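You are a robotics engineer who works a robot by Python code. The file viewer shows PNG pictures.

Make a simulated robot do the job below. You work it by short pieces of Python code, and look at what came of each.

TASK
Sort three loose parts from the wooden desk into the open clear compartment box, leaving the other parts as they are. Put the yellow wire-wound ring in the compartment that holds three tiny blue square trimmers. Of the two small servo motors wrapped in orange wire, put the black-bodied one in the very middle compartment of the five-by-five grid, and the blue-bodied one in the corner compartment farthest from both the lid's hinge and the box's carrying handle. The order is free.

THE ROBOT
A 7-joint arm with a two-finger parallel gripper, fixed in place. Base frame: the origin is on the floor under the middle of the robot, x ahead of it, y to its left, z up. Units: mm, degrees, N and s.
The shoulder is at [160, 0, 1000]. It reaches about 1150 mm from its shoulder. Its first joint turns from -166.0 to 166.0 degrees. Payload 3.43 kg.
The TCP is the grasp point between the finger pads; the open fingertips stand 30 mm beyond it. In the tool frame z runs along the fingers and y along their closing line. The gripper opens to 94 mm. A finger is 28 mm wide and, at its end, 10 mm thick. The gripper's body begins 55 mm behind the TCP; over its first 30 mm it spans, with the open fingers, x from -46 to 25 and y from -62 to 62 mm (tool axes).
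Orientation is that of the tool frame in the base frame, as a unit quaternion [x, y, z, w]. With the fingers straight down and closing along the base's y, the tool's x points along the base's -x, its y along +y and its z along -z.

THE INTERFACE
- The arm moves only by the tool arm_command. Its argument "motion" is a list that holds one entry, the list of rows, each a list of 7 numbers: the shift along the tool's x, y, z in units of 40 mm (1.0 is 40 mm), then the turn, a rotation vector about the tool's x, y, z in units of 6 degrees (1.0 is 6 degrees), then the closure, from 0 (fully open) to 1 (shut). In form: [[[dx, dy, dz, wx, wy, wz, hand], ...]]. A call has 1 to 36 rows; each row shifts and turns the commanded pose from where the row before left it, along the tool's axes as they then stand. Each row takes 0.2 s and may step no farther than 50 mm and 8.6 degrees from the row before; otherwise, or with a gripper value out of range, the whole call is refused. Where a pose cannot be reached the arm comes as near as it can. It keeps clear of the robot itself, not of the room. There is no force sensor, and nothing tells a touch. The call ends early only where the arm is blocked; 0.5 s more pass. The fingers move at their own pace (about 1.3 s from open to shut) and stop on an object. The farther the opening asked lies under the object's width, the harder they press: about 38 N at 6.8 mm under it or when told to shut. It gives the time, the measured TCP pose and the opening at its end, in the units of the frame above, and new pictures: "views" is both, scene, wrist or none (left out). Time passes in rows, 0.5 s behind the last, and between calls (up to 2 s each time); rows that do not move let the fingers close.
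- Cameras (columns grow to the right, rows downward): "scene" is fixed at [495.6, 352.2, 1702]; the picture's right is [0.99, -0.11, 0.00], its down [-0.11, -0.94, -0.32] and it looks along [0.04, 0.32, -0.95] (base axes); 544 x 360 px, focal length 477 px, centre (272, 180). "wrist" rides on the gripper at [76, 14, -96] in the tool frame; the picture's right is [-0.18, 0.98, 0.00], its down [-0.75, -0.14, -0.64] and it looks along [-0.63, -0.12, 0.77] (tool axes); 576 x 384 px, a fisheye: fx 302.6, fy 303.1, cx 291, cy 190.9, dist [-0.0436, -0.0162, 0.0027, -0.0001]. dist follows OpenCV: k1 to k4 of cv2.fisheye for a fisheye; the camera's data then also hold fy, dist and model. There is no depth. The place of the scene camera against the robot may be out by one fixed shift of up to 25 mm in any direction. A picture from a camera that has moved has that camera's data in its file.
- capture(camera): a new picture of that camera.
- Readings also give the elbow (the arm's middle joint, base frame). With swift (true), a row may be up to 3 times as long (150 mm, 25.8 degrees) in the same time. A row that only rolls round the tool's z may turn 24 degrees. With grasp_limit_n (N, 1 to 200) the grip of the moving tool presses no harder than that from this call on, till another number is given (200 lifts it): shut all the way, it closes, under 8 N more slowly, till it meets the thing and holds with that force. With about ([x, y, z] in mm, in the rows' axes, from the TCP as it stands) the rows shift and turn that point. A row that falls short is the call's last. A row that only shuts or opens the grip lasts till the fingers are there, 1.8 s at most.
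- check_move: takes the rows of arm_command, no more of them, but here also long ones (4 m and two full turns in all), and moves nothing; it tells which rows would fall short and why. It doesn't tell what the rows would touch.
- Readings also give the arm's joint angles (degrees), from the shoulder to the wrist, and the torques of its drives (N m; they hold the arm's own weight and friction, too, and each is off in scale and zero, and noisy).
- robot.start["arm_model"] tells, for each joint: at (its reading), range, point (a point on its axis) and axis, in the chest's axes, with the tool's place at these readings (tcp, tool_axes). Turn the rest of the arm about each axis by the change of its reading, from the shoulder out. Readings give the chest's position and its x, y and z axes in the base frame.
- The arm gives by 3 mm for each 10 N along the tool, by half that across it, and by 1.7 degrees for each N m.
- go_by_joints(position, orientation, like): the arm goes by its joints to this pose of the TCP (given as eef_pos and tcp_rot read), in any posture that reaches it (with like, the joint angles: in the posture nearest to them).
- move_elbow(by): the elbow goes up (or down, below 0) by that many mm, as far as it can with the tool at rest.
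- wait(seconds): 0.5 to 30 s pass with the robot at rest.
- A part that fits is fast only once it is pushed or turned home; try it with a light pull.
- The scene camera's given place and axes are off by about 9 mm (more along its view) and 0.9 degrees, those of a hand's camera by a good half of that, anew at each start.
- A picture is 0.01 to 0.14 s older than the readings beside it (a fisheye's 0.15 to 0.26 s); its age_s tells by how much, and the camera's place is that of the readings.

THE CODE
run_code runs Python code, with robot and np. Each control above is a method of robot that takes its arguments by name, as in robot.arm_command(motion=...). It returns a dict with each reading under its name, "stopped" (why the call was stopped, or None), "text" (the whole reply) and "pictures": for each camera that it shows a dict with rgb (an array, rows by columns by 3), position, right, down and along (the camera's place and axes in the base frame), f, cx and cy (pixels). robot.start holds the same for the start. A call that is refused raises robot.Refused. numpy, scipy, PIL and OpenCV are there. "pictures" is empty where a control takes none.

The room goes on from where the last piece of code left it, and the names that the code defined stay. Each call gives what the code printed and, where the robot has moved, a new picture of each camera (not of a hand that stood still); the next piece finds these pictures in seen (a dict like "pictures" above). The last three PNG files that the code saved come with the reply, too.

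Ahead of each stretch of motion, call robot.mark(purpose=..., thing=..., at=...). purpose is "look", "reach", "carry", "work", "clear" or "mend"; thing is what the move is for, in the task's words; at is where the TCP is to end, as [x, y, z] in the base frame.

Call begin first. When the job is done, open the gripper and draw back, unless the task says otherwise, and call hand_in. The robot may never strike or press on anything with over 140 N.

Request:
begin()

```text
The code runs in /workdir/runs/start0.
t: 0.0
eef_pos: [552.5, 226.1, 1083.3]
tcp_rot: [0.0, 1.0, 0.0, 0.0]
width: 94.3
joint angles: [-28.6, 1.9, 1.4, 121.3, -0.1, 56.8, 30.0]
joint torques: [-0.32, -15.95, -1.13, -11.58, -0.27, 0.07, 0.03]
elbow: [211.3, 29.5, 1496.5]
chest position: [160.9, 0.3, 998.6]
chest axes: [[1.0, 0.0, -0.0005], [0.0, 1.0, 0.0], [0.0005, 0.0, 1.0]]
at 0 s; pictures: scene, wrist
```

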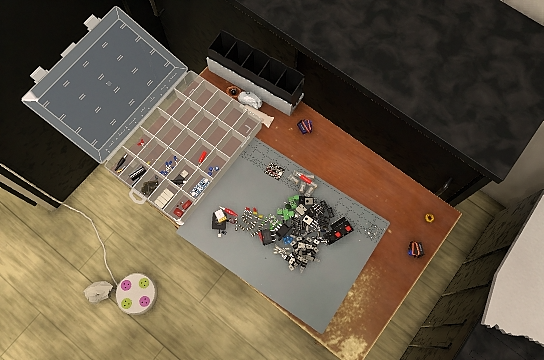

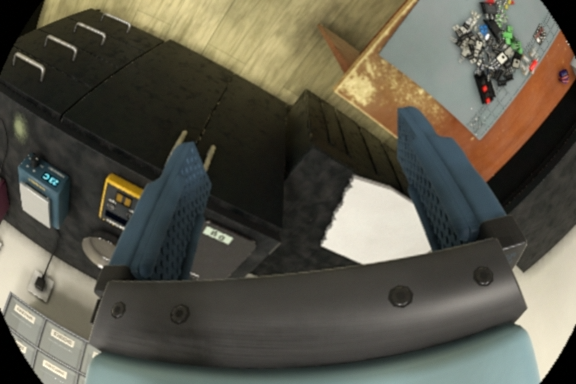

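```python
import cv2, json
from PIL import Image
s=robot.start
for k,v in s.items():
    if k!='pictures': print(k,v)
for c,p in s['pictures'].items():
    print(c,{k:v for k,v in p.items() if k!='rgb'})
im=s['pictures']['scene']['rgb']
def up(im,box,k,name):
    x0,y0,x1,y1=box
    Image.fromarray(im).crop(box).resize(((x1-x0)*k,(y1-y0)*k),Image.LANCZOS).save(name)
up(im,(0,0,544,360),3,'a.png')
up(im,(90,55,290,235),6,'b.png')
up(im,(270,100,470,280),6,'c.png')
```

```text
stopped None
text t: 0.0
eef_pos: [552.5, 226.1, 1083.3]
tcp_rot: [0.0, 1.0, 0.0, 0.0]
width: 94.3
joint angles: [-28.6, 1.9, 1.4, 121.3, -0.1, 56.8, 30.0]
joint torques: [-0.32, -15.95, -1.13, -11.58, -0.27, 0.07, 0.03]
elbow: [211.3, 29.5, 1496.5]
chest position: [160.9, 0.3, 998.6]
chest axes: [[1.0, 0.0, -0.0005], [0.0, 1.0, 0.0], [0.0005, 0.0, 1.0]]
t 0.0
eef_pos [552.5, 226.1, 1083.3]
tcp_rot [0.0, 1.0, 0.0, 0.0]
width 94.3
joint angles [-28.6, 1.9, 1.4, 121.3, -0.1, 56.8, 30.0]
joint torques [-0.32, -15.95, -1.13, -11.58, -0.27, 0.07, 0.03]
elbow [211.3, 29.5, 1496.5]
chest position [160.9, 0.3, 998.6]
chest axes [[1.0, 0.0, -0.0005], [0.0, 1.0, 0.0], [0.0005, 0.0, 1.0]]
arm_model {'at': [-28.58, 1.91, 1.44, 121.32, -0.06, 56.78, 30.05], 'range': [[-164.0, 164.0], [-84.0, 118.0], [-147.0, 147.0], [2.0, 147.0], [-164.0, 164.0], [-115.0, 115.0], [-172.0, 172.0]], 'point': [[-0.4, 0.0, -158.5], [-0.5, 0.0, 1.5], [3.8, 2.3, 150.9], [51.0, 29.3, 498.1], [173.7, 100.3, 456.5], [391.3, 226.1, 292.0], [391.3, 226.1, 222.0]], 'axis': [[0.0005, 0.0, -1.0], [-0.4784, 0.8781, -0.0002], [0.0288, 0.0159, 0.9995], [-0.5003, 0.8659, 0.0006], [0.7243, 0.4189, -0.5476], [-0.5008, 0.8656, -0.0002], [0.0004, 0.0, -1.0]], 'slides': [False, False, False, False, False, False, False], 'tcp': [391.4, 226.1, 87.0], 'tool_axes':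 [[-1.0, -0.0001, -0.0004], [-0.0001, 1.0, 0.0], [0.0004, 0.0, -1.0]]}
scene {'position': array([ 495.6,  352.2, 1702. ]), 'right': array([ 0.9936, -0.1127,  0.    ]), 'down': array([-0.1066, -0.9398, -0.3245]), 'along': array([ 0.0366,  0.3225, -0.9459]), 'f': 476.6, 'cx': 272.0, 'cy': 180.0, 'age_s': 0.101}
wrist {'position': array([ 476. ,  240.4, 1179.3]), 'right': array([1.850e-01, 9.827e-01, 5.000e-04]), 'down': array([ 0.7533, -0.1421,  0.6421]), 'along': array([ 0.6311, -0.1184, -0.7666]), 'f': 302.6, 'cx': 291.0, 'cy': 190.9, 'fy': 303.1, 'dist': array([-0.0436, -0.0162,  0.0027, -0.0001]), 'model': 'fisheye', 'age_s': 0.211}
at 0 s; pictures: a.png, b.png, c.png
```

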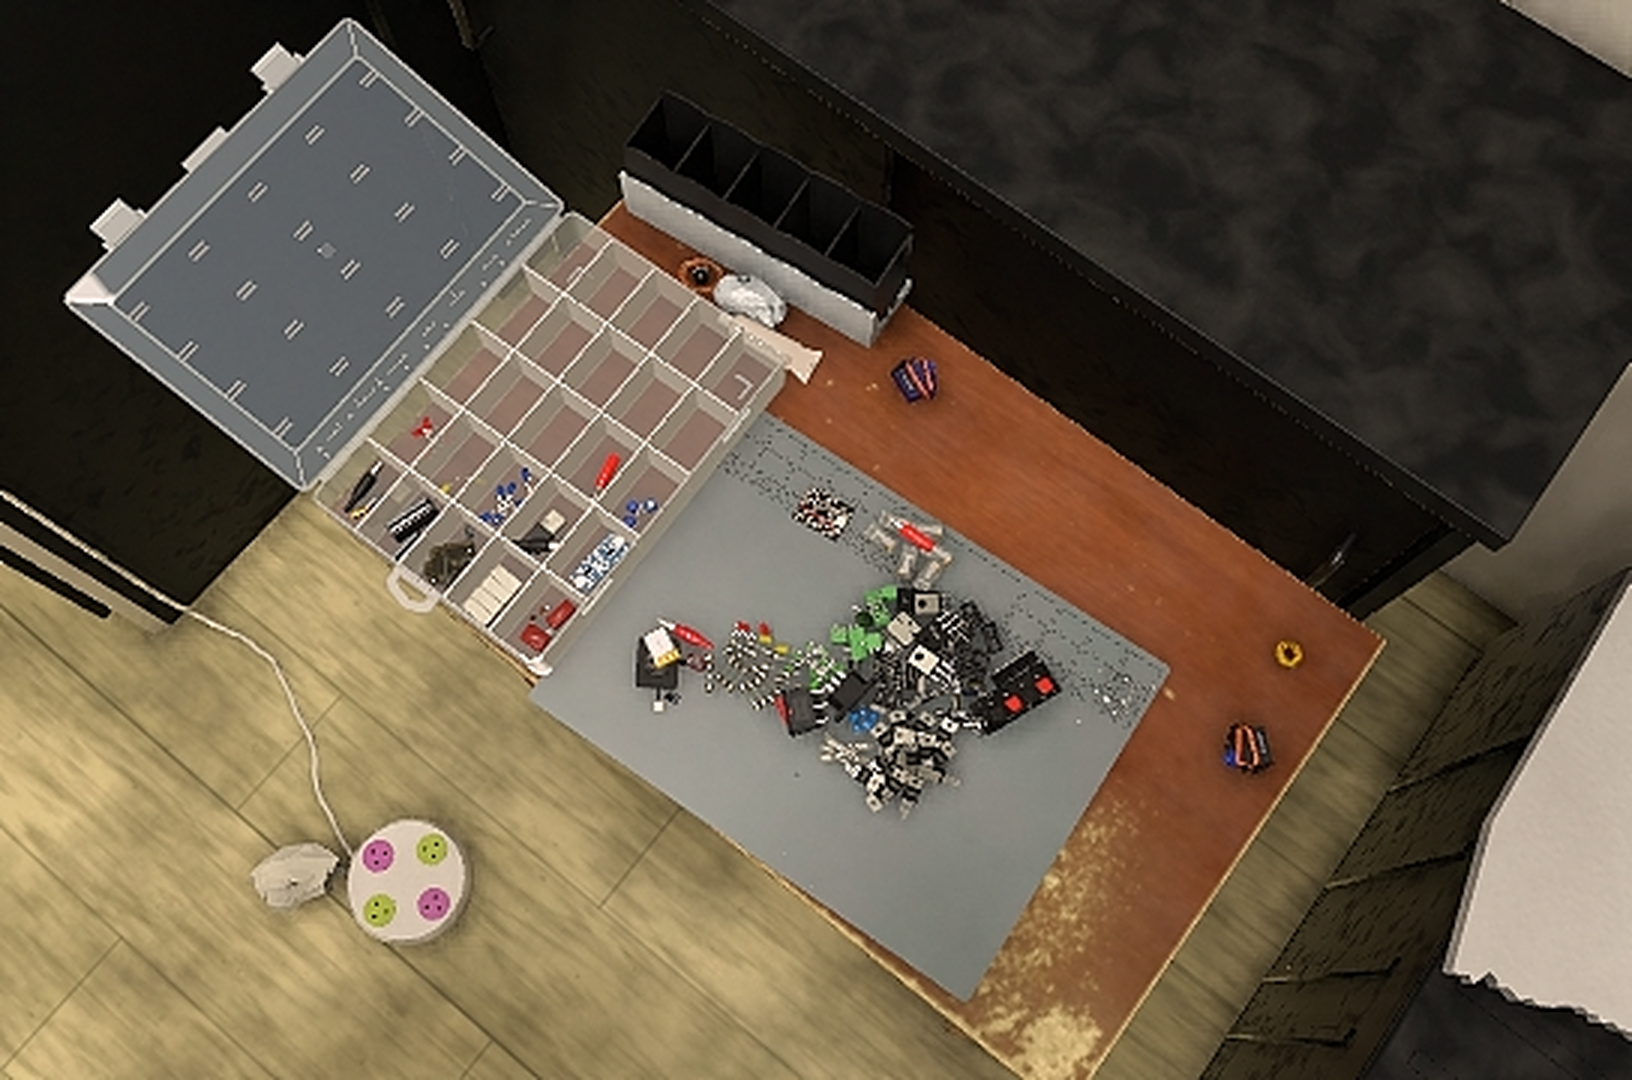

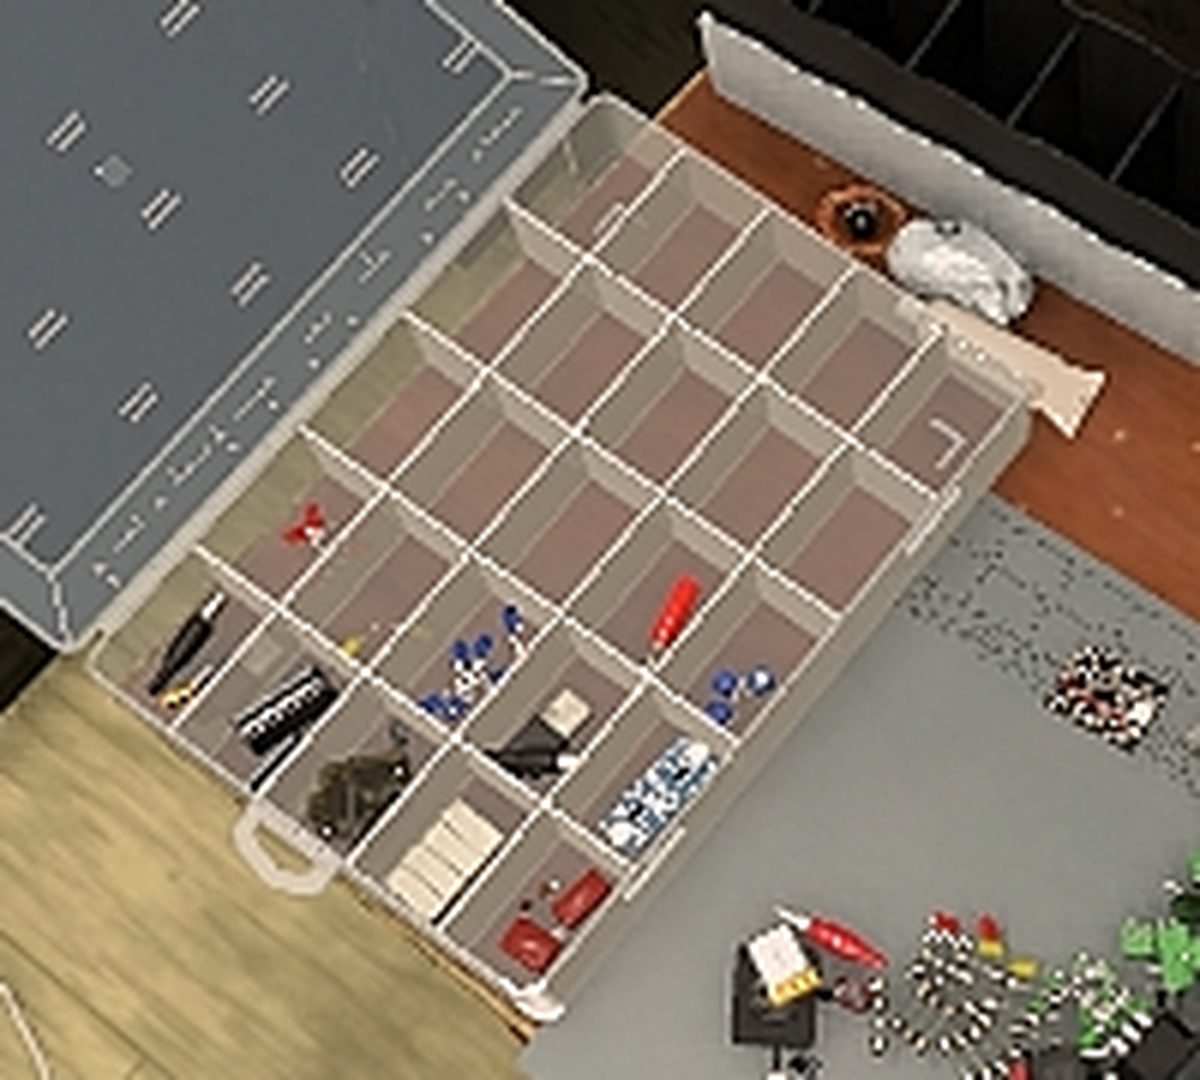

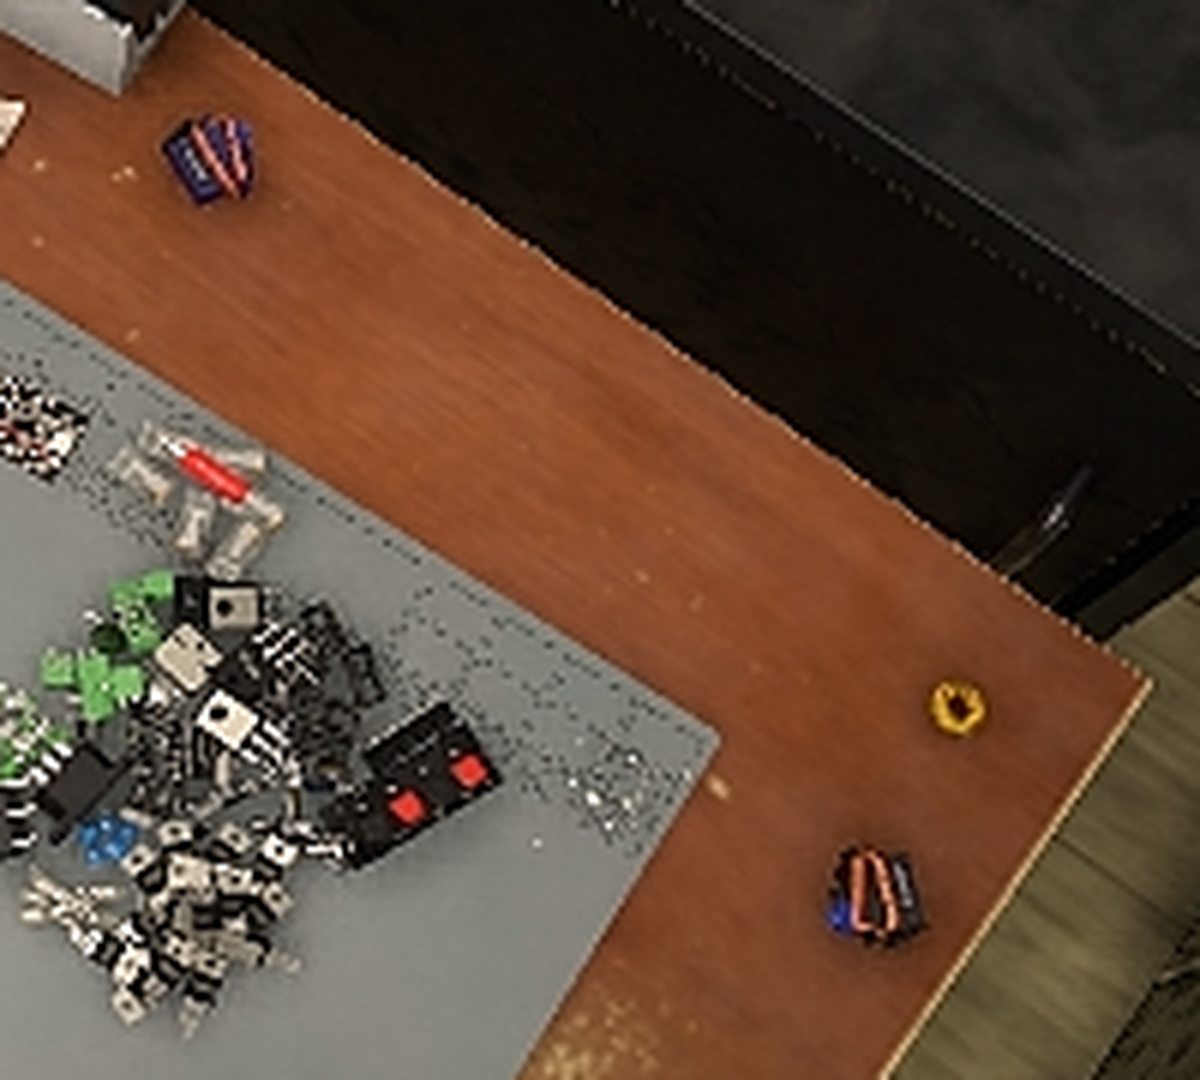

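```python
w=s['pictures']['wrist']['rgb']
up(w,(320,0,576,192),6,'a.png')
up(im,(240,180,480,360),6,'b.png')
```

```text
at 0 s; pictures: a.png, b.png
```

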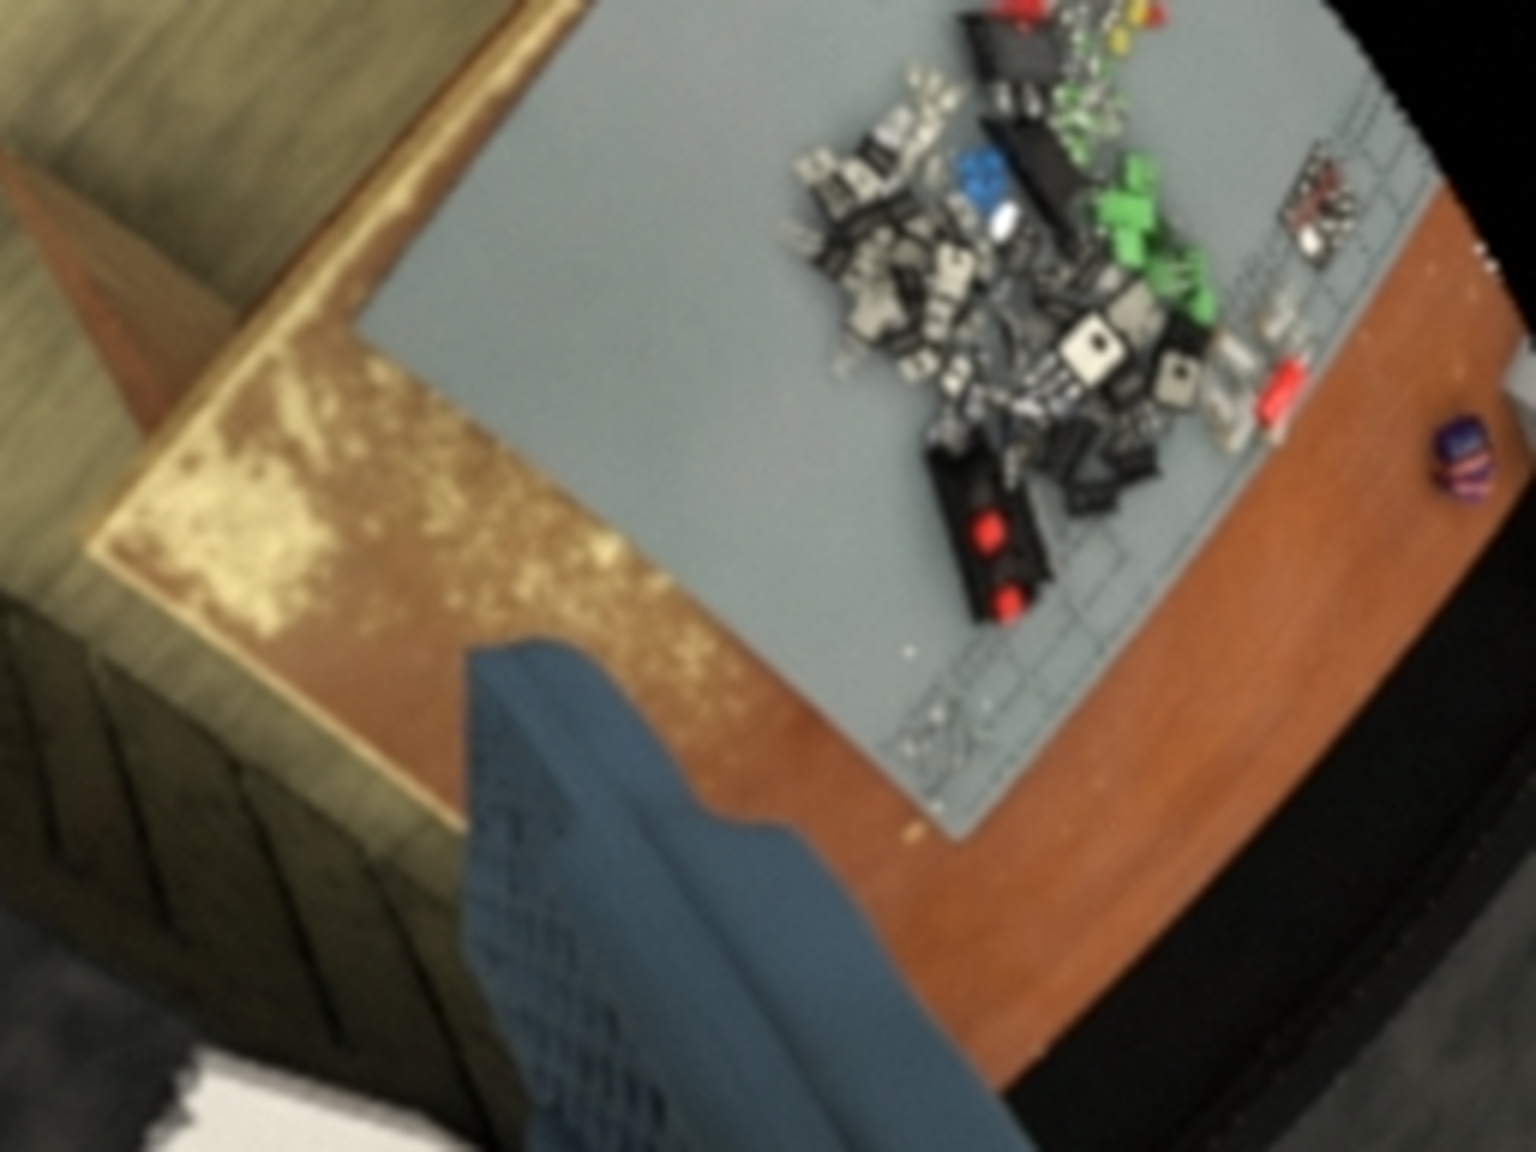

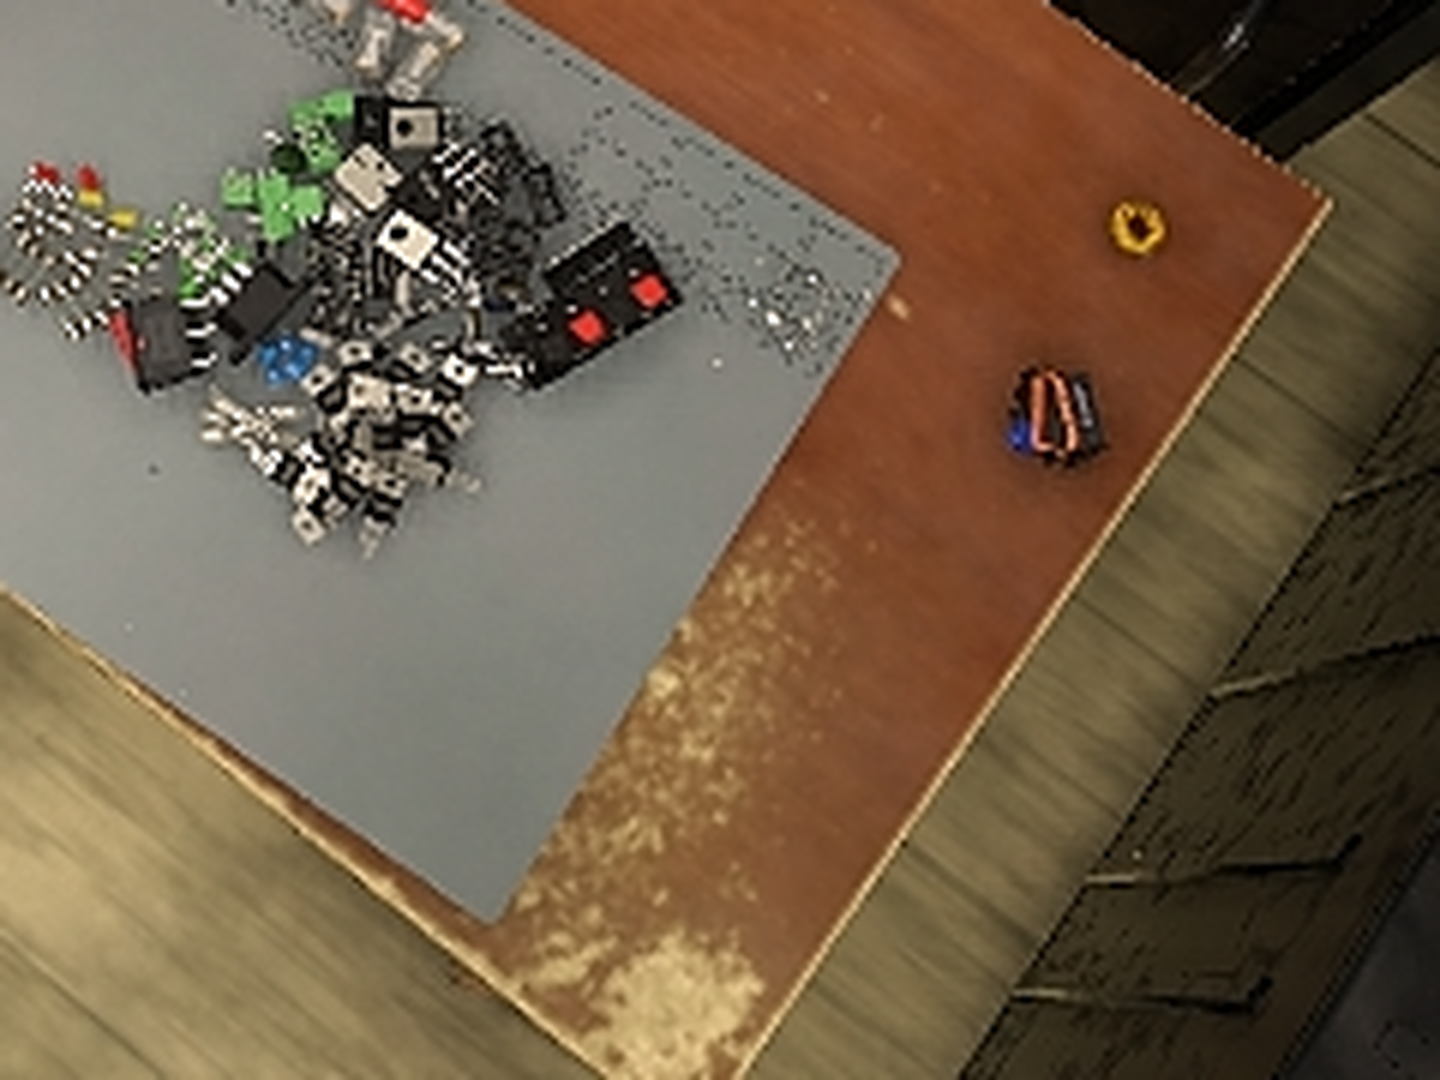

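```python
from scipy.spatial.transform import Rotation as Rot
def ray(p,uv):
    u,v=uv
    if p.get('model')=='fisheye':
        K=np.array([[p['f'],0,p['cx']],[0,p['fy'],p['cy']],[0,0,1]])
        xd=(u-p['cx'])/p['f']; yd=(v-p['cy'])/p['fy']
        td=np.hypot(xd,yd); t=td; k=p['dist']
        for i in range(30):
            t=t-(t*(1+k[0]*t**2+k[1]*t**4+k[2]*t**6+k[3]*t**8)-td)/(1+3*k[0]*t**2+5*k[1]*t**4+7*k[2]*t**6+9*k[3]*t**8)
        c=np.array([np.sin(t)*xd/max(td,1e-9),np.sin(t)*yd/max(td,1e-9),np.cos(t)])
    else:
        c=np.array([(u-p['cx'])/p['f'],(v-p['cy'])/p['f'],1]);c/=np.linalg.norm(c)
    d=c[0]*p['right']+c[1]*p['down']+c[2]*p['along']
    return np.array(p['position'],float),d/np.linalg.norm(d)
def proj(p,X):
    X=np.atleast_2d(np.array(X,float))-p['position']
    x=X@p['right'];y=X@p['down'];z=X@p['along']
    if p.get('model')=='fisheye':
        r=np.hypot(x,y);t=np.arctan2(r,z);k=p['dist']
        td=t*(1+k[0]*t**2+k[1]*t**4+k[2]*t**6+k[3]*t**8)
        return np.c_[p['cx']+p['f']*td*x/np.maximum(r,1e-9),p['cy']+p['fy']*td*y/np.maximum(r,1e-9)]
    return np.c_[p['cx']+p['f']*x/z,p['cy']+p['f']*y/z]
def onz(p,uv,z):
    o,d=ray(p,uv);return o+d*(z-o[2])/d[2]
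def tri(obs):
    A=np.zeros((3,3));b=np.zeros(3);R=[ray(p,uv) for p,uv in obs]
    for o,d in R:
        M=np.eye(3)-np.outer(d,d);A+=M;b+=M@o
    X=np.linalg.solve(A,b)
    return X,[round(float(np.linalg.norm(np.cross(X-o,d))),1) for o,d in R]
S0=s['pictures']['scene'];W0=s['pictures']['wrist']
def px(box,k,x,y): return (box[0]+x/k-0.5,box[1]+y/k-0.5)
prs={'matA':((493,925),(352,328)),'matB':((902,258),(958,843)),'red1':((587,327),(988,530)),'red2':((650,290),(1008,603)),'dot':((716,362),(909,651)),'hole':((399,233),(1099,343)),'hole2':((403,127),(1180,373)),'spot':((898,307),(913,831)),'patch':((662,680),(603,546))}
for n,(a,b) in prs.items():
    print(n,tri([(S0,px((240,180),6,*a)),(W0,px((320,0),6,*b))]))
print('blue',tri([(S0,px((270,100),6,210,160)),(W0,px((320,0),6,1466,458))]))
```

```text
matA (array([598.07105248, 355.985131  , 729.67975506]), [5.7, 5.7])
matB (array([767.85770274, 554.49064511, 747.83057555]), [6.7, 6.7])
red1 (array([654.81873745, 542.41109324, 757.84087728]), [5.4, 5.4])
red2 (array([677.69834238, 551.97224249, 759.50810847]), [5.6, 5.6])
dot (array([699.72968805, 527.25934165, 743.14653489]), [6.8, 6.8])
hole (array([596.28776975, 583.4194635 , 755.16014651]), [4.6, 4.6])
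hole2 (array([603.42510873, 620.69238662, 754.11353632]), [5.1, 5.1])
spot (array([764.76203131, 538.56069124, 742.71868442]), [6.9, 6.9])
patch (array([665.32889754, 425.51680539, 732.33076638]), [6.5, 6.5])
blue (array([621.88125764, 790.62870262, 752.27336327]), [4.9, 4.9])
at 0 s; pictures: none, as the robot has not moved
```

```python
np.set_printoptions(precision=1,suppress=True,linewidth=150)
for n,uv,z in [('ring',px((270,100),6,958,708),745),('black',px((270,100),6,877,897),752),('blue',px((270,100),6,210,160),752),('deskNE',px((270,100),6,1152,682),740),('deskNW',px((90,55),6,703,70),740),('deskSW',px((90,55),6,535,1040),740)]:
    print(n,onz(S0,uv,z))
G={(0,0):(90,660),(5,0):(530,1010),(0,5):(600,95),(5,5):(1030,395),(1,1):(282,608),(2,1):(366,675),(3,1):(455,741),(4,1):(547,806),(1,2):(388,488),(2,2):(471,552),(3,2):(562,615),(4,2):(650,678),(1,3):(489,371),(2,3):(577,432),(3,3):(665,493),(4,3):(755,555),(1,4):(590,258),(2,4):(675,317),(3,4):(763,377),(4,4):(850,437)}
for k,v in G.items(): print(k,onz(S0,px((90,55),6,*v),785))
for uv in [(70,298),(347,20),(305,485),(562,208)]: print([onz(S0,px((0,0),3,*uv),z) for z in (785,850,900)])
for uv in [(668,93),(625,148),(912,222),(880,285)]: print([onz(S0,px((0,0),3,*uv),z) for z in (800,850,900)])
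print(onz(S0,px((0,0),3,870,346),740))
```

```text
ring [846.2 560.4 745. ]
black [802.4 498.1 752. ]
blue [617.2 792.  752. ]
deskNE [917.  563.1 740. ]
deskNW [413.5 975.2 740. ]
deskSW [329.8 598.2 740. ]
(0, 0) [192.5 737.2 785. ]
(5, 0) [336.4 597.  785. ]
(0, 5) [378.9 939.8 785. ]
(5, 5) [523.3 800.7 785. ]
(1, 1) [258.3 749.  785. ]
(2, 1) [286.4 721.  785. ]
(3, 1) [315.7 693.6 785. ]
(4, 1) [345.5 666.9 785. ]
(1, 2) [296.2 790.2 785. ]
(2, 2) [324.  762.6 785. ]
(3, 2) [354.2 735.5 785. ]
(4, 2) [382.9 709.  785. ]
(1, 3) [333.3 831.7 785. ]
(2, 3) [363.1 804.3 785. ]
(3, 3) [392.4 777.4 785. ]
(4, 3) [422.  750.4 785. ]
(1, 4) [371.5 872.8 785. ]
(2, 4) [400.4 845.6 785. ]
(3, 4) [429.9 818.4 785. ]
(4, 4) [458.6 791.5 785. ]
[array([ 17.1, 909.7, 785. ]), array([ 51.1, 870.2, 850. ]), array([ 77.1, 839.8, 900. ])]
[array([ 216.9, 1130.5,  785. ]), array([ 236.7, 1075.3,  850. ]), array([ 251.9, 1032.9,  900. ])]
[array([185.7, 745.3, 785. ]), array([207.7, 717.5, 850. ]), array([224.6, 696. , 900. ])]
[array([373.3, 944.3, 785. ]), array([381.9, 902.3, 850. ]), array([388.6, 870. , 900. ])]
[array([ 459.4, 1024.4,  800. ]), array([461.4, 987.2, 850. ]), array([463.4, 949.9, 900. ])]
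[array([424.2, 980.1, 800. ]), array([428.1, 945.3, 850. ]), array([432.1, 910.5, 900. ])]
[array([625.8, 894.5, 800. ]), array([618.6, 864.4, 850. ]), array([611.4, 834.3, 900. ])]
[array([596.4, 846.2, 800. ]), array([590.8, 818.8, 850. ]), array([585.2, 791.4, 900. ])]
[589.1 829.  740. ]
at 0 s; pictures: none, as the robot has not moved
```

```python
print('paper',tri([(S0,px((0,0),3,1444,970)),(W0,(352,175))]))
for z in (850,900,950): print('counter corner',onz(S0,px((0,0),3,1500,545),z), onz(S0,px((0,0),3,700,0),z),'cab',onz(S0,px((0,0),3,1495,822),z))
up(w,(80,90,540,300),3,'a.png')
Rc=Rot.from_quat(s['tcp_rot']); Pc=np.array(s['eef_pos'],float); Hc=0.0
R0=Rot.from_quat([0,1,0,0])
def yawR(a): return Rot.from_euler('z',a,degrees=True)*R0
def hand(wd): return float(np.clip(1-wd/94.,0,1))
LOG=[]
def rows_for(poses):
    P,R=Pc.copy(),Rc; rows=[]
    for p,r,h in poses:
        d=R.inv().apply(p-P)/40; wv=(R.inv()*r).as_rotvec(degrees=True)/6
        rows.append([*map(float,d),*map(float,wv),float(h)]);P,R=p,r
    return rows
def path(wps,R1=None,h1=None,v=42,wmax=7.5,n=None,rs=(0,1),hs=(0,1),rad=40):
    # smooth path from commanded pose through way points (corners rounded)
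    pts=[Pc]+[np.array(q,float) for q in wps]; dense=[pts[0]]
    for i in range(1,len(pts)-1):
        a,b,c=pts[i-1],pts[i],pts[i+1]
        r1=min(rad,np.linalg.norm(b-a)*(0.5 if i>1 else .8));r2=min(rad,np.linalg.norm(c-b)*(0.5 if i<len(pts)-2 else .8))
        A=b+(a-b)/np.linalg.norm(a-b)*r1;C=b+(c-b)/np.linalg.norm(c-b)*r2
        for t in np.linspace(0,1,15): dense.append((1-t)**2*A+2*t*(1-t)*b+t*t*C)
    dense.append(pts[-1]);dense=np.array(dense)
    L=np.r_[0,np.cumsum(np.linalg.norm(np.diff(dense,axis=0),axis=1)+1e-9)]
    R1=Rc if R1 is None else R1; h1=Hc if h1 is None else h1
    rv=(R1*Rc.inv()).as_rotvec(); ang=np.degrees(np.linalg.norm(rv))
    N=n or 2
    while True:
        sp=np.minimum(1,np.minimum(np.arange(1,N+1),np.arange(N,0,-1))/3.); u=np.cumsum(sp)/sp.sum()
        ur=np.clip((u-rs[0])/(rs[1]-rs[0]),0,1);uh=np.clip((u-hs[0])/(hs[1]-hs[0]),0,1)
        if np.diff(np.r_[0,u]).max()*L[-1]<=v and np.diff(np.r_[0,ur]).max()*ang<=wmax: break
        N+=1
    return [(np.array([np.interp(a*L[-1],L,dense[:,k]) for k in range(3)]),Rot.from_rotvec(rv*b)*Rc,Hc+(h1-Hc)*c) for a,b,c in zip(u,ur,uh)]
def run(poses,views='both',**kw):
    global Pc,Rc,Hc
    r=robot.arm_command(motion=[rows_for(poses)],views=views,**kw)
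    Pc,Rc,Hc=poses[-1]
    LOG.append(r)
    e=(Rot.from_quat(r['tcp_rot'])*Rc.inv()).as_rotvec(degrees=True)
    print(len(LOG)-1,'rows',len(poses),'t',r['t'],'stopped',r['stopped'],'pos',r['eef_pos'],'err',np.array(r['eef_pos'])-Pc,'rerr',e,'w',r['width'],'\n j',r['joint angles'],'tq',r['joint torques'])
    return r
print(robot.check_move(motion=[rows_for(path([[735,450,930]]))])['text'])
```

```text
paper (array([1011.4,  330.2,  490.6]), [12.9, 12.9])
counter corner [955.1 592.  850. ] [ 490.8 1064.1  850. ] cab [906.2 423.7 850. ]
counter corner [928.2 577.9 900. ] [ 491.  1022.3  900. ] cab [882.1 419.5 900. ]
counter corner [901.2 563.8 950. ] [491.3 980.6 950. ] cab [858.  415.3 950. ]
every row is in reach
at 0 s; pictures: scene, wrist, a.png
```

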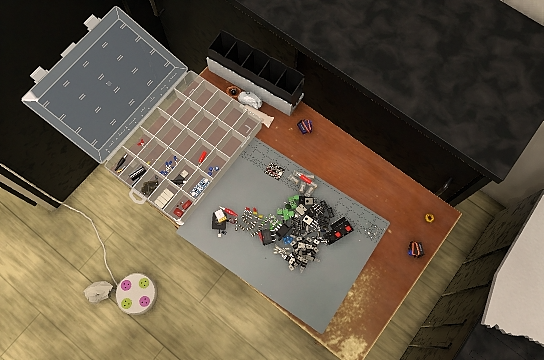

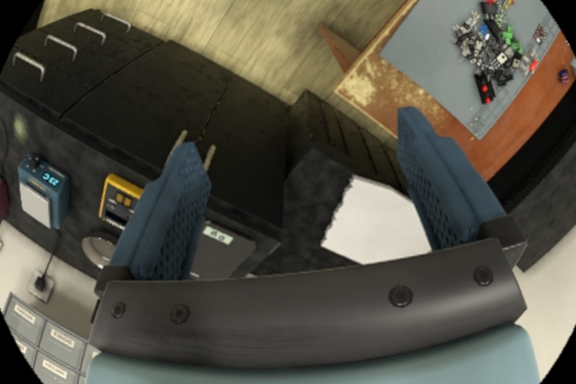

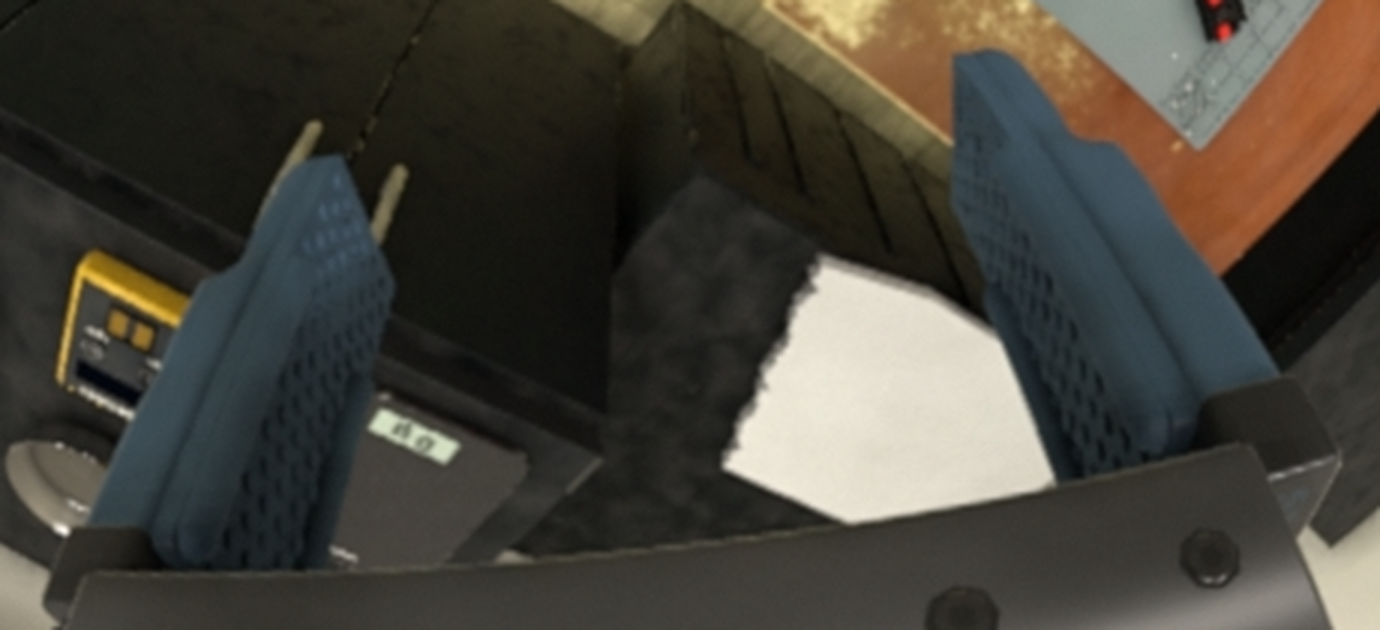

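```python
robot.mark(purpose='reach',thing='black-bodied servo motor',at=[802,498,778])
r=run(path([[755,460,915]],h1=hand(70)))
W1=r['pictures']['wrist'];S1=r['pictures']['scene']
up(W1['rgb'],(0,0,576,384),3,'a.png')
```

```text
0 rows 11 t 3.1 stopped None pos [755.0, 460.5, 913.8] err [ 0.   0.5 -1.2] rerr [ 0.   0.3 -0.1] w 70.0 
 j [-35.7, 42.2, 3.2, 82.8, -2.5, 55.3, 39.7] tq [-0.56, -39.36, 0.09, -11.39, -0.28, -0.02, -0.02]
at 3 s; pictures: scene, wrist, a.png
```

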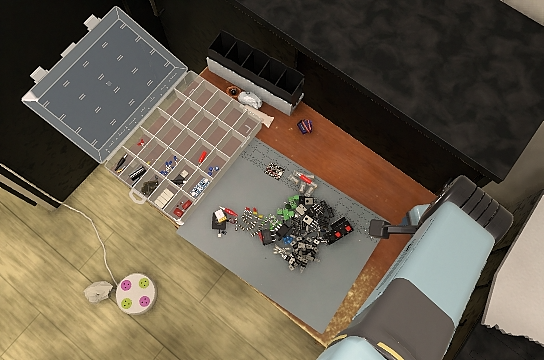

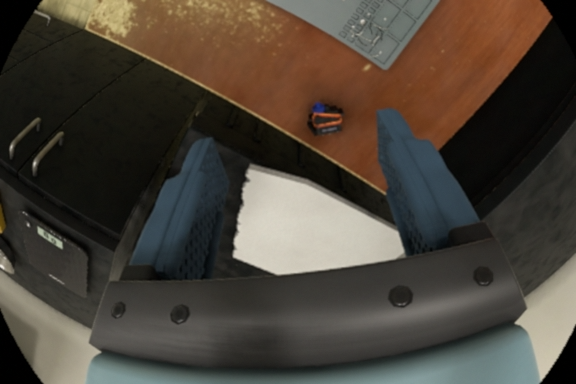

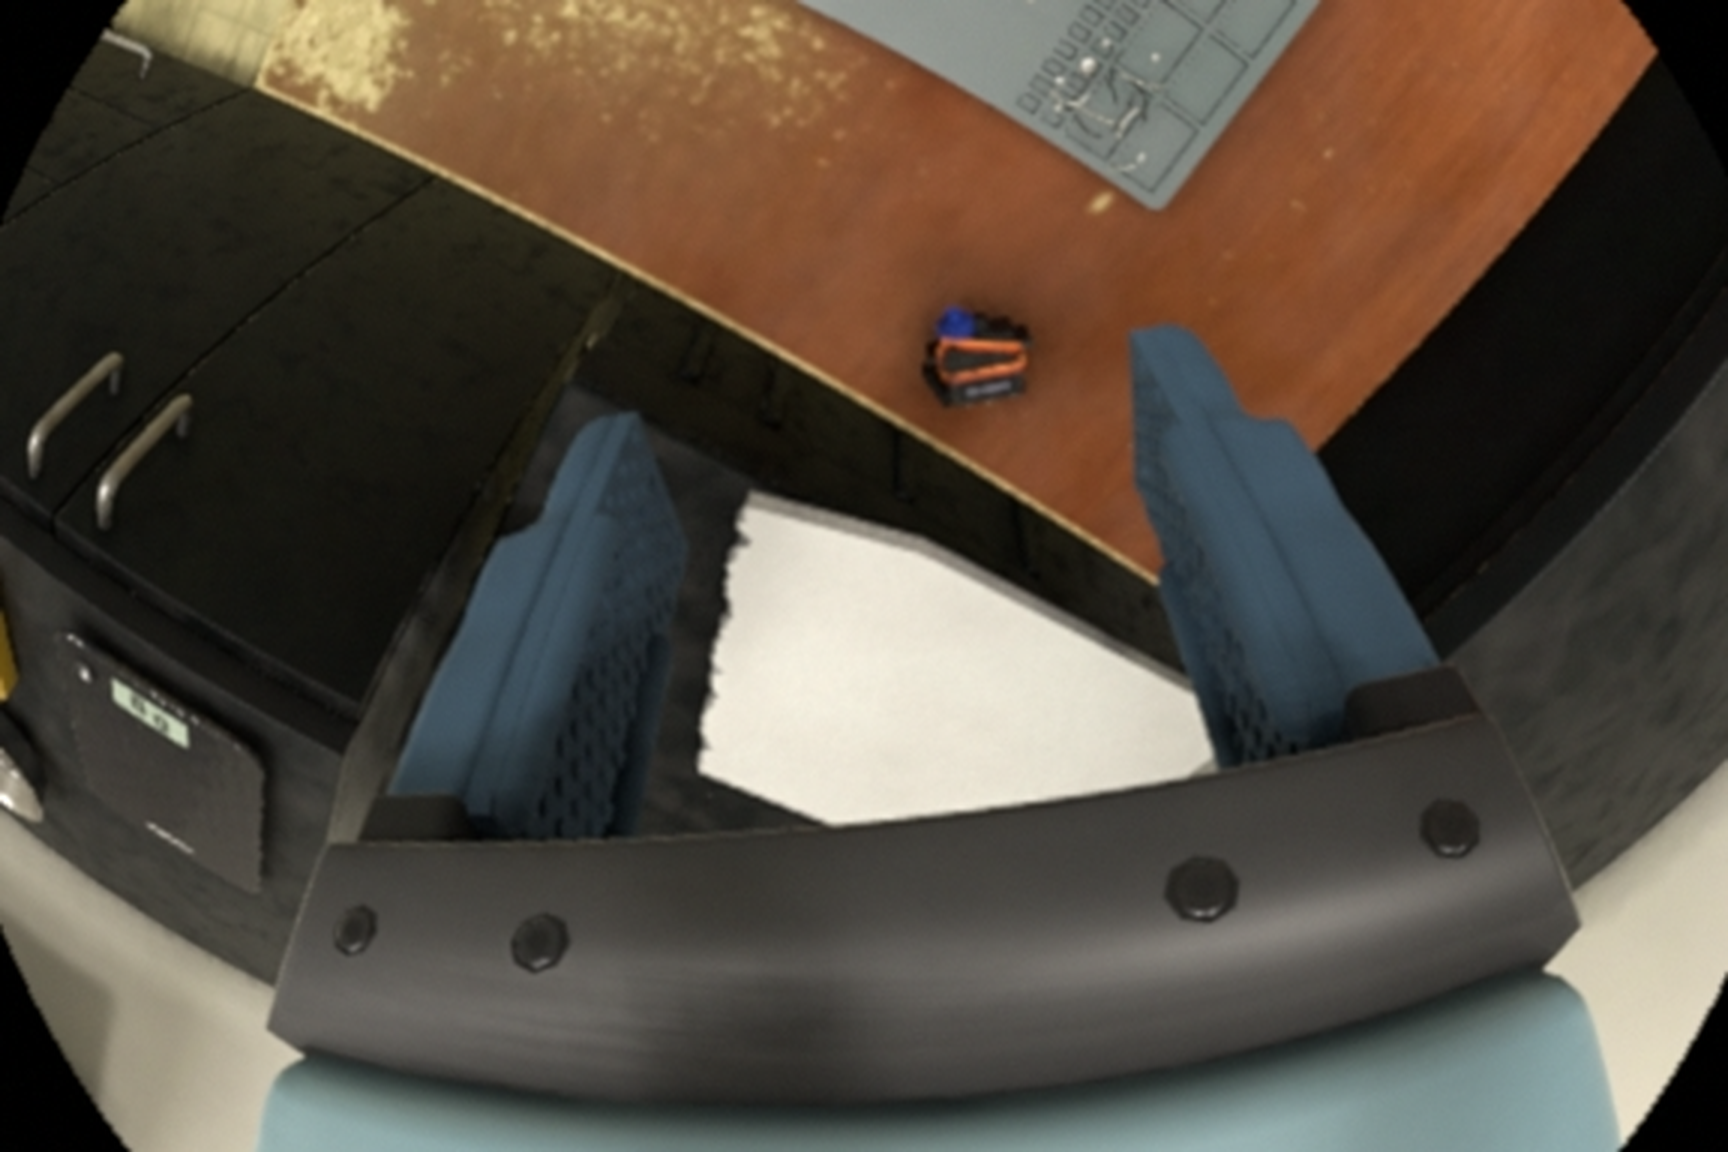

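```python
def cap(cam='wrist',n=1):
    ps=[robot.capture(camera=cam)['pictures'][cam] for i in range(n)]
    p=dict(ps[-1]);p['rgb']=np.clip(np.mean([q['rgb'].astype(float) for q in ps],0)+.5,0,255).astype(np.uint8);return p
W1=cap(n=4)
print({k:v for k,v in W1.items() if k!='rgb'})
def gam(im,g=0.6): return (255*(im/255.)**g).astype(np.uint8)
up(gam(W1['rgb']),(295,90,355,150),16,'a.png')
up(gam(S0['rgb']),(395,228,435,268),24,'b.png')
for n,(a,b) in {'matB':((958,843),(1160,212)),'spot':((913,831),(1101,203)),'corner':((86,545),(254,86)),'w':((938,712),(1088,65)),'w2':((1098,784),(1329,154))}.items():
    print(n,tri([(W0,px((320,0),6,*a)),(W1,px((0,0),3,*b))]))
for n,(a,b) in {'matB':((902,258),(1160,212)),'spot':((898,307),(1101,203)),'w2':((822,96),(1329,154)),'blue':((1020,437),(955,322))}.items():
    print('S',n,tri([(S0,px((240,180),6,*a)),(W1,px((0,0),3,*b))]))
```

```text
{'position': array([ 678.6,  475.7, 1011.7]), 'right': array([ 0.2,  1. , -0. ]), 'down': array([ 0.8, -0.1,  0.6]), 'along': array([ 0.6, -0.1, -0.8]), 'f': 302.6, 'cx': 291.0, 'cy': 190.9, 'fy': 303.1, 'dist': array([-0., -0.,  0., -0.]), 'model': 'fisheye', 'age_s': 0.211}
matB (array([765.3, 543.8, 758.2]), [1.1, 1.1])
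spot (array([761.6, 526.8, 754.8]), [0.8, 0.8])
corner (array([645.4, 273.7, 754.9]), [0.0, 0.0])
w (array([717.4, 526.9, 759.7]), [0.6, 0.6])
w2 (array([748.7, 601.6, 758. ]), [0.9, 0.9])
S matB (array([780.4, 564.9, 698.7]), [5.9, 5.9])
S spot (array([725.1, 511.5, 866.9]), [6.6, 6.6])
S w2 (array([762.6, 633.6, 695. ]), [2.6, 2.6])
S blue (array([763. , 479.5, 828.2]), [2.8, 2.8])
at 3 s; pictures: a.png, b.png
```

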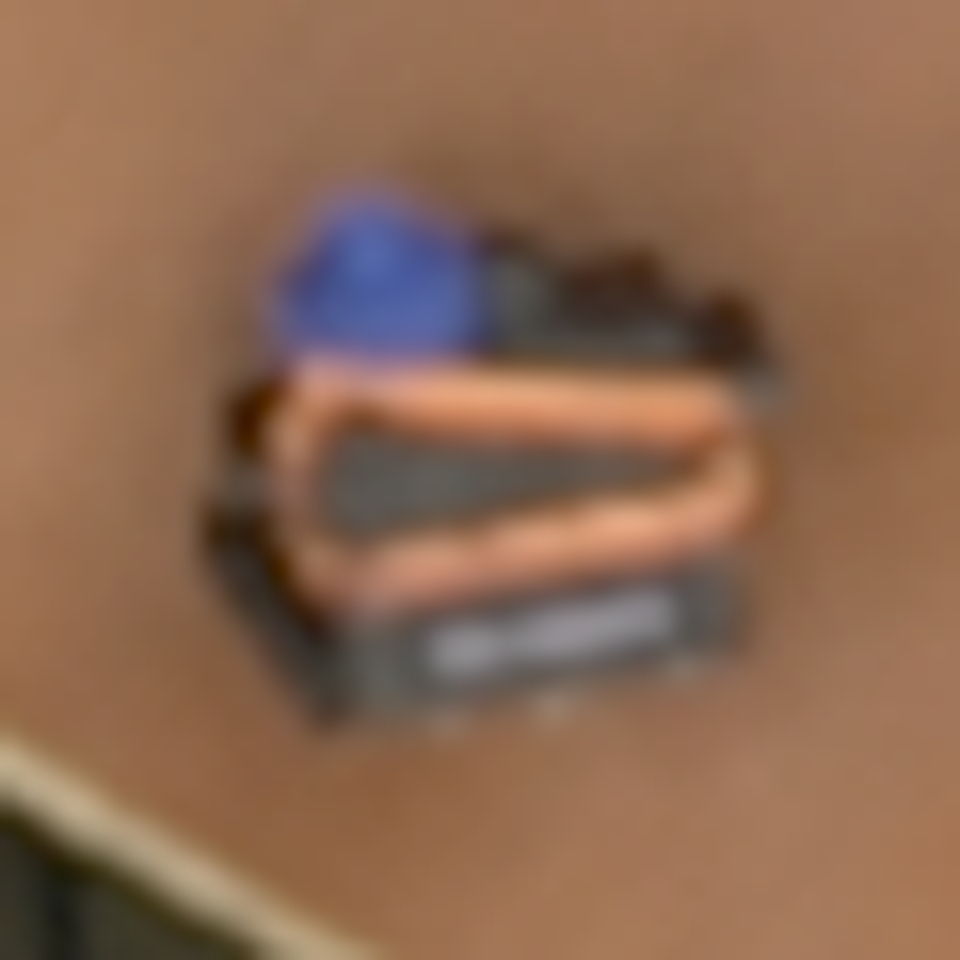

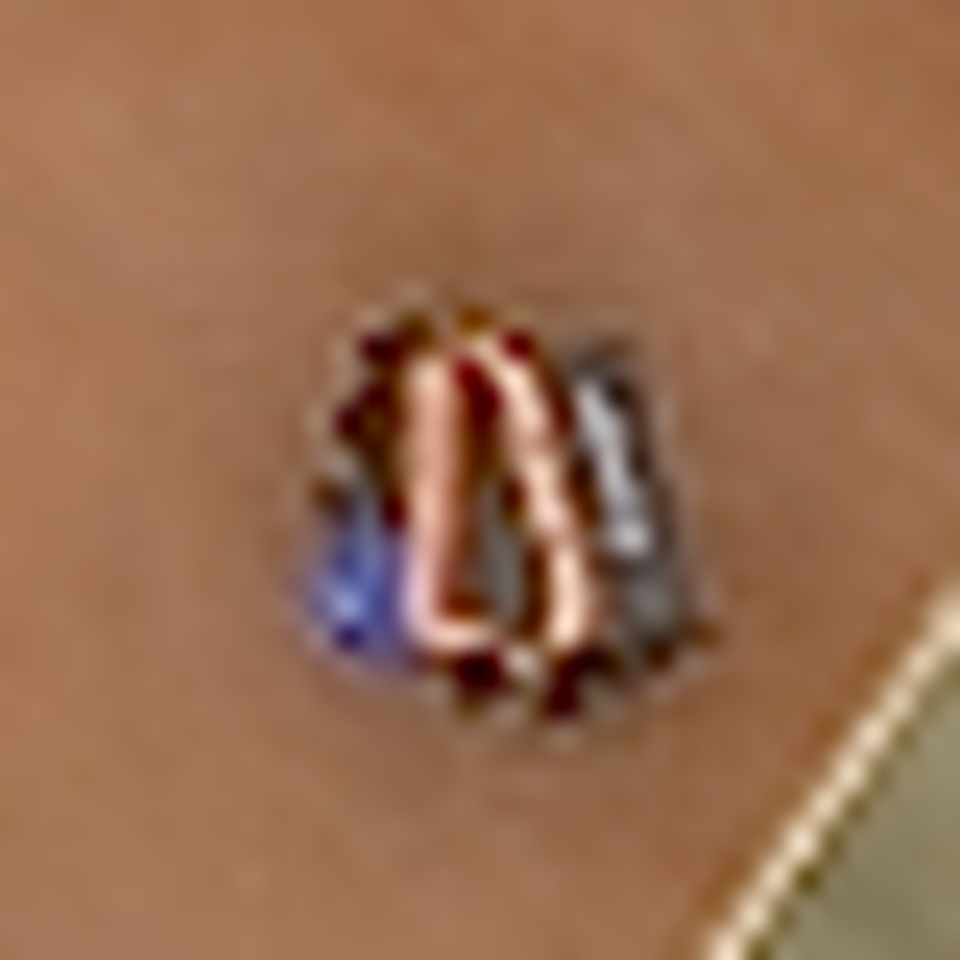

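```python
def toolcam(p,r):
    R=Rot.from_quat(r['tcp_rot']).inv();q=dict(p)
    q['position']=R.apply(p['position']-np.array(r['eef_pos']))
    for k in ('right','down','along'): q[k]=R.apply(p[k])
    return q
np.set_printoptions(precision=3)
T0=toolcam(W0,s);T1=toolcam(W1,LOG[0])
for T in (T0,T1): print([T[k] for k in ('position','right','down','along')])
print(LOG[0]['tcp_rot'])
np.set_printoptions(precision=1)
def ony(p,uv,y):
    o,d=ray(p,uv);return o+d*(y-o[1])/d[1]
print(onz(T0,px((80,90),3,341,156),30),onz(T0,px((80,90),3,955,55),30))
print(onz(T0,px((0,0),3,637,412),30),onz(T0,px((0,0),3,1131,331),30))
print(ony(T0,px((80,90),3,341,156),-47.15),ony(T0,px((80,90),3,955,55),47.15))
print(ony(T0,px((0,0),3,637,412),-35),ony(T0,px((0,0),3,1131,331),35))
up(gam(W1['rgb']),(120,120,250,290),7,'a.png')
up(gam(W1['rgb']),(360,95,490,265),7,'b.png')
def ortho(p,c,z,half=40,k=10,ang=0,g=0.7,grid=10):
    n=int(2*half*k);a=(np.arange(n)+.5)/k-half
    U,V=np.meshgrid(a,-a);ca,sa=np.cos(np.radians(ang)),np.sin(np.radians(ang))
    X=np.stack([c[0]+U*ca-V*sa,c[1]+U*sa+V*ca,np.full_like(U,z)],-1)
    uv=proj(p,X.reshape(-1,3)).reshape(n,n,2).astype(np.float32)
    o=gam(cv2.remap(p['rgb'],uv[...,0],uv[...,1],cv2.INTER_CUBIC),g).copy()
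    if grid:
        m=int(half//grid)
        for i in range(-m,m+1):
            for j in range(-m,m+1):
                cv2.circle(o,(int((half+i*grid)*k),int((half+j*grid)*k)),3 if (i,j)==(0,0) else 1,(0,255,0),-1)
    return o
print(onz(W1,px((295,90),16,500,480),770))
Image.fromarray(ortho(W1,onz(W1,px((295,90),16,500,480),770),770,k=12)).save('c.png')
```

```text
[array([ 76.5,  14.3, -96. ]), array([-0.185,  0.983, -0.001]), array([-0.753, -0.142, -0.642]), array([-0.631, -0.118,  0.767])]
[array([ 77.016,  15.047, -97.44 ]), array([-0.185,  0.983,  0.001]), array([-0.753, -0.141, -0.643]), array([-0.631, -0.12 ,  0.766])]
[0.001, 1.0, 0.0, -0.003]
[ 13.5 -47.3  30. ] [13.6 53.8 30. ]
[ 13.8 -36.8  30. ] [13.7 43.1 30. ]
[ 13.6 -47.1  29.7] [24.1 47.1  8.8]
[ 16.  -35.   25.5] [31.4 35.  -5.4]
[800.3 483.4 770. ]
at 3 s; pictures: a.png, b.png, c.png
```

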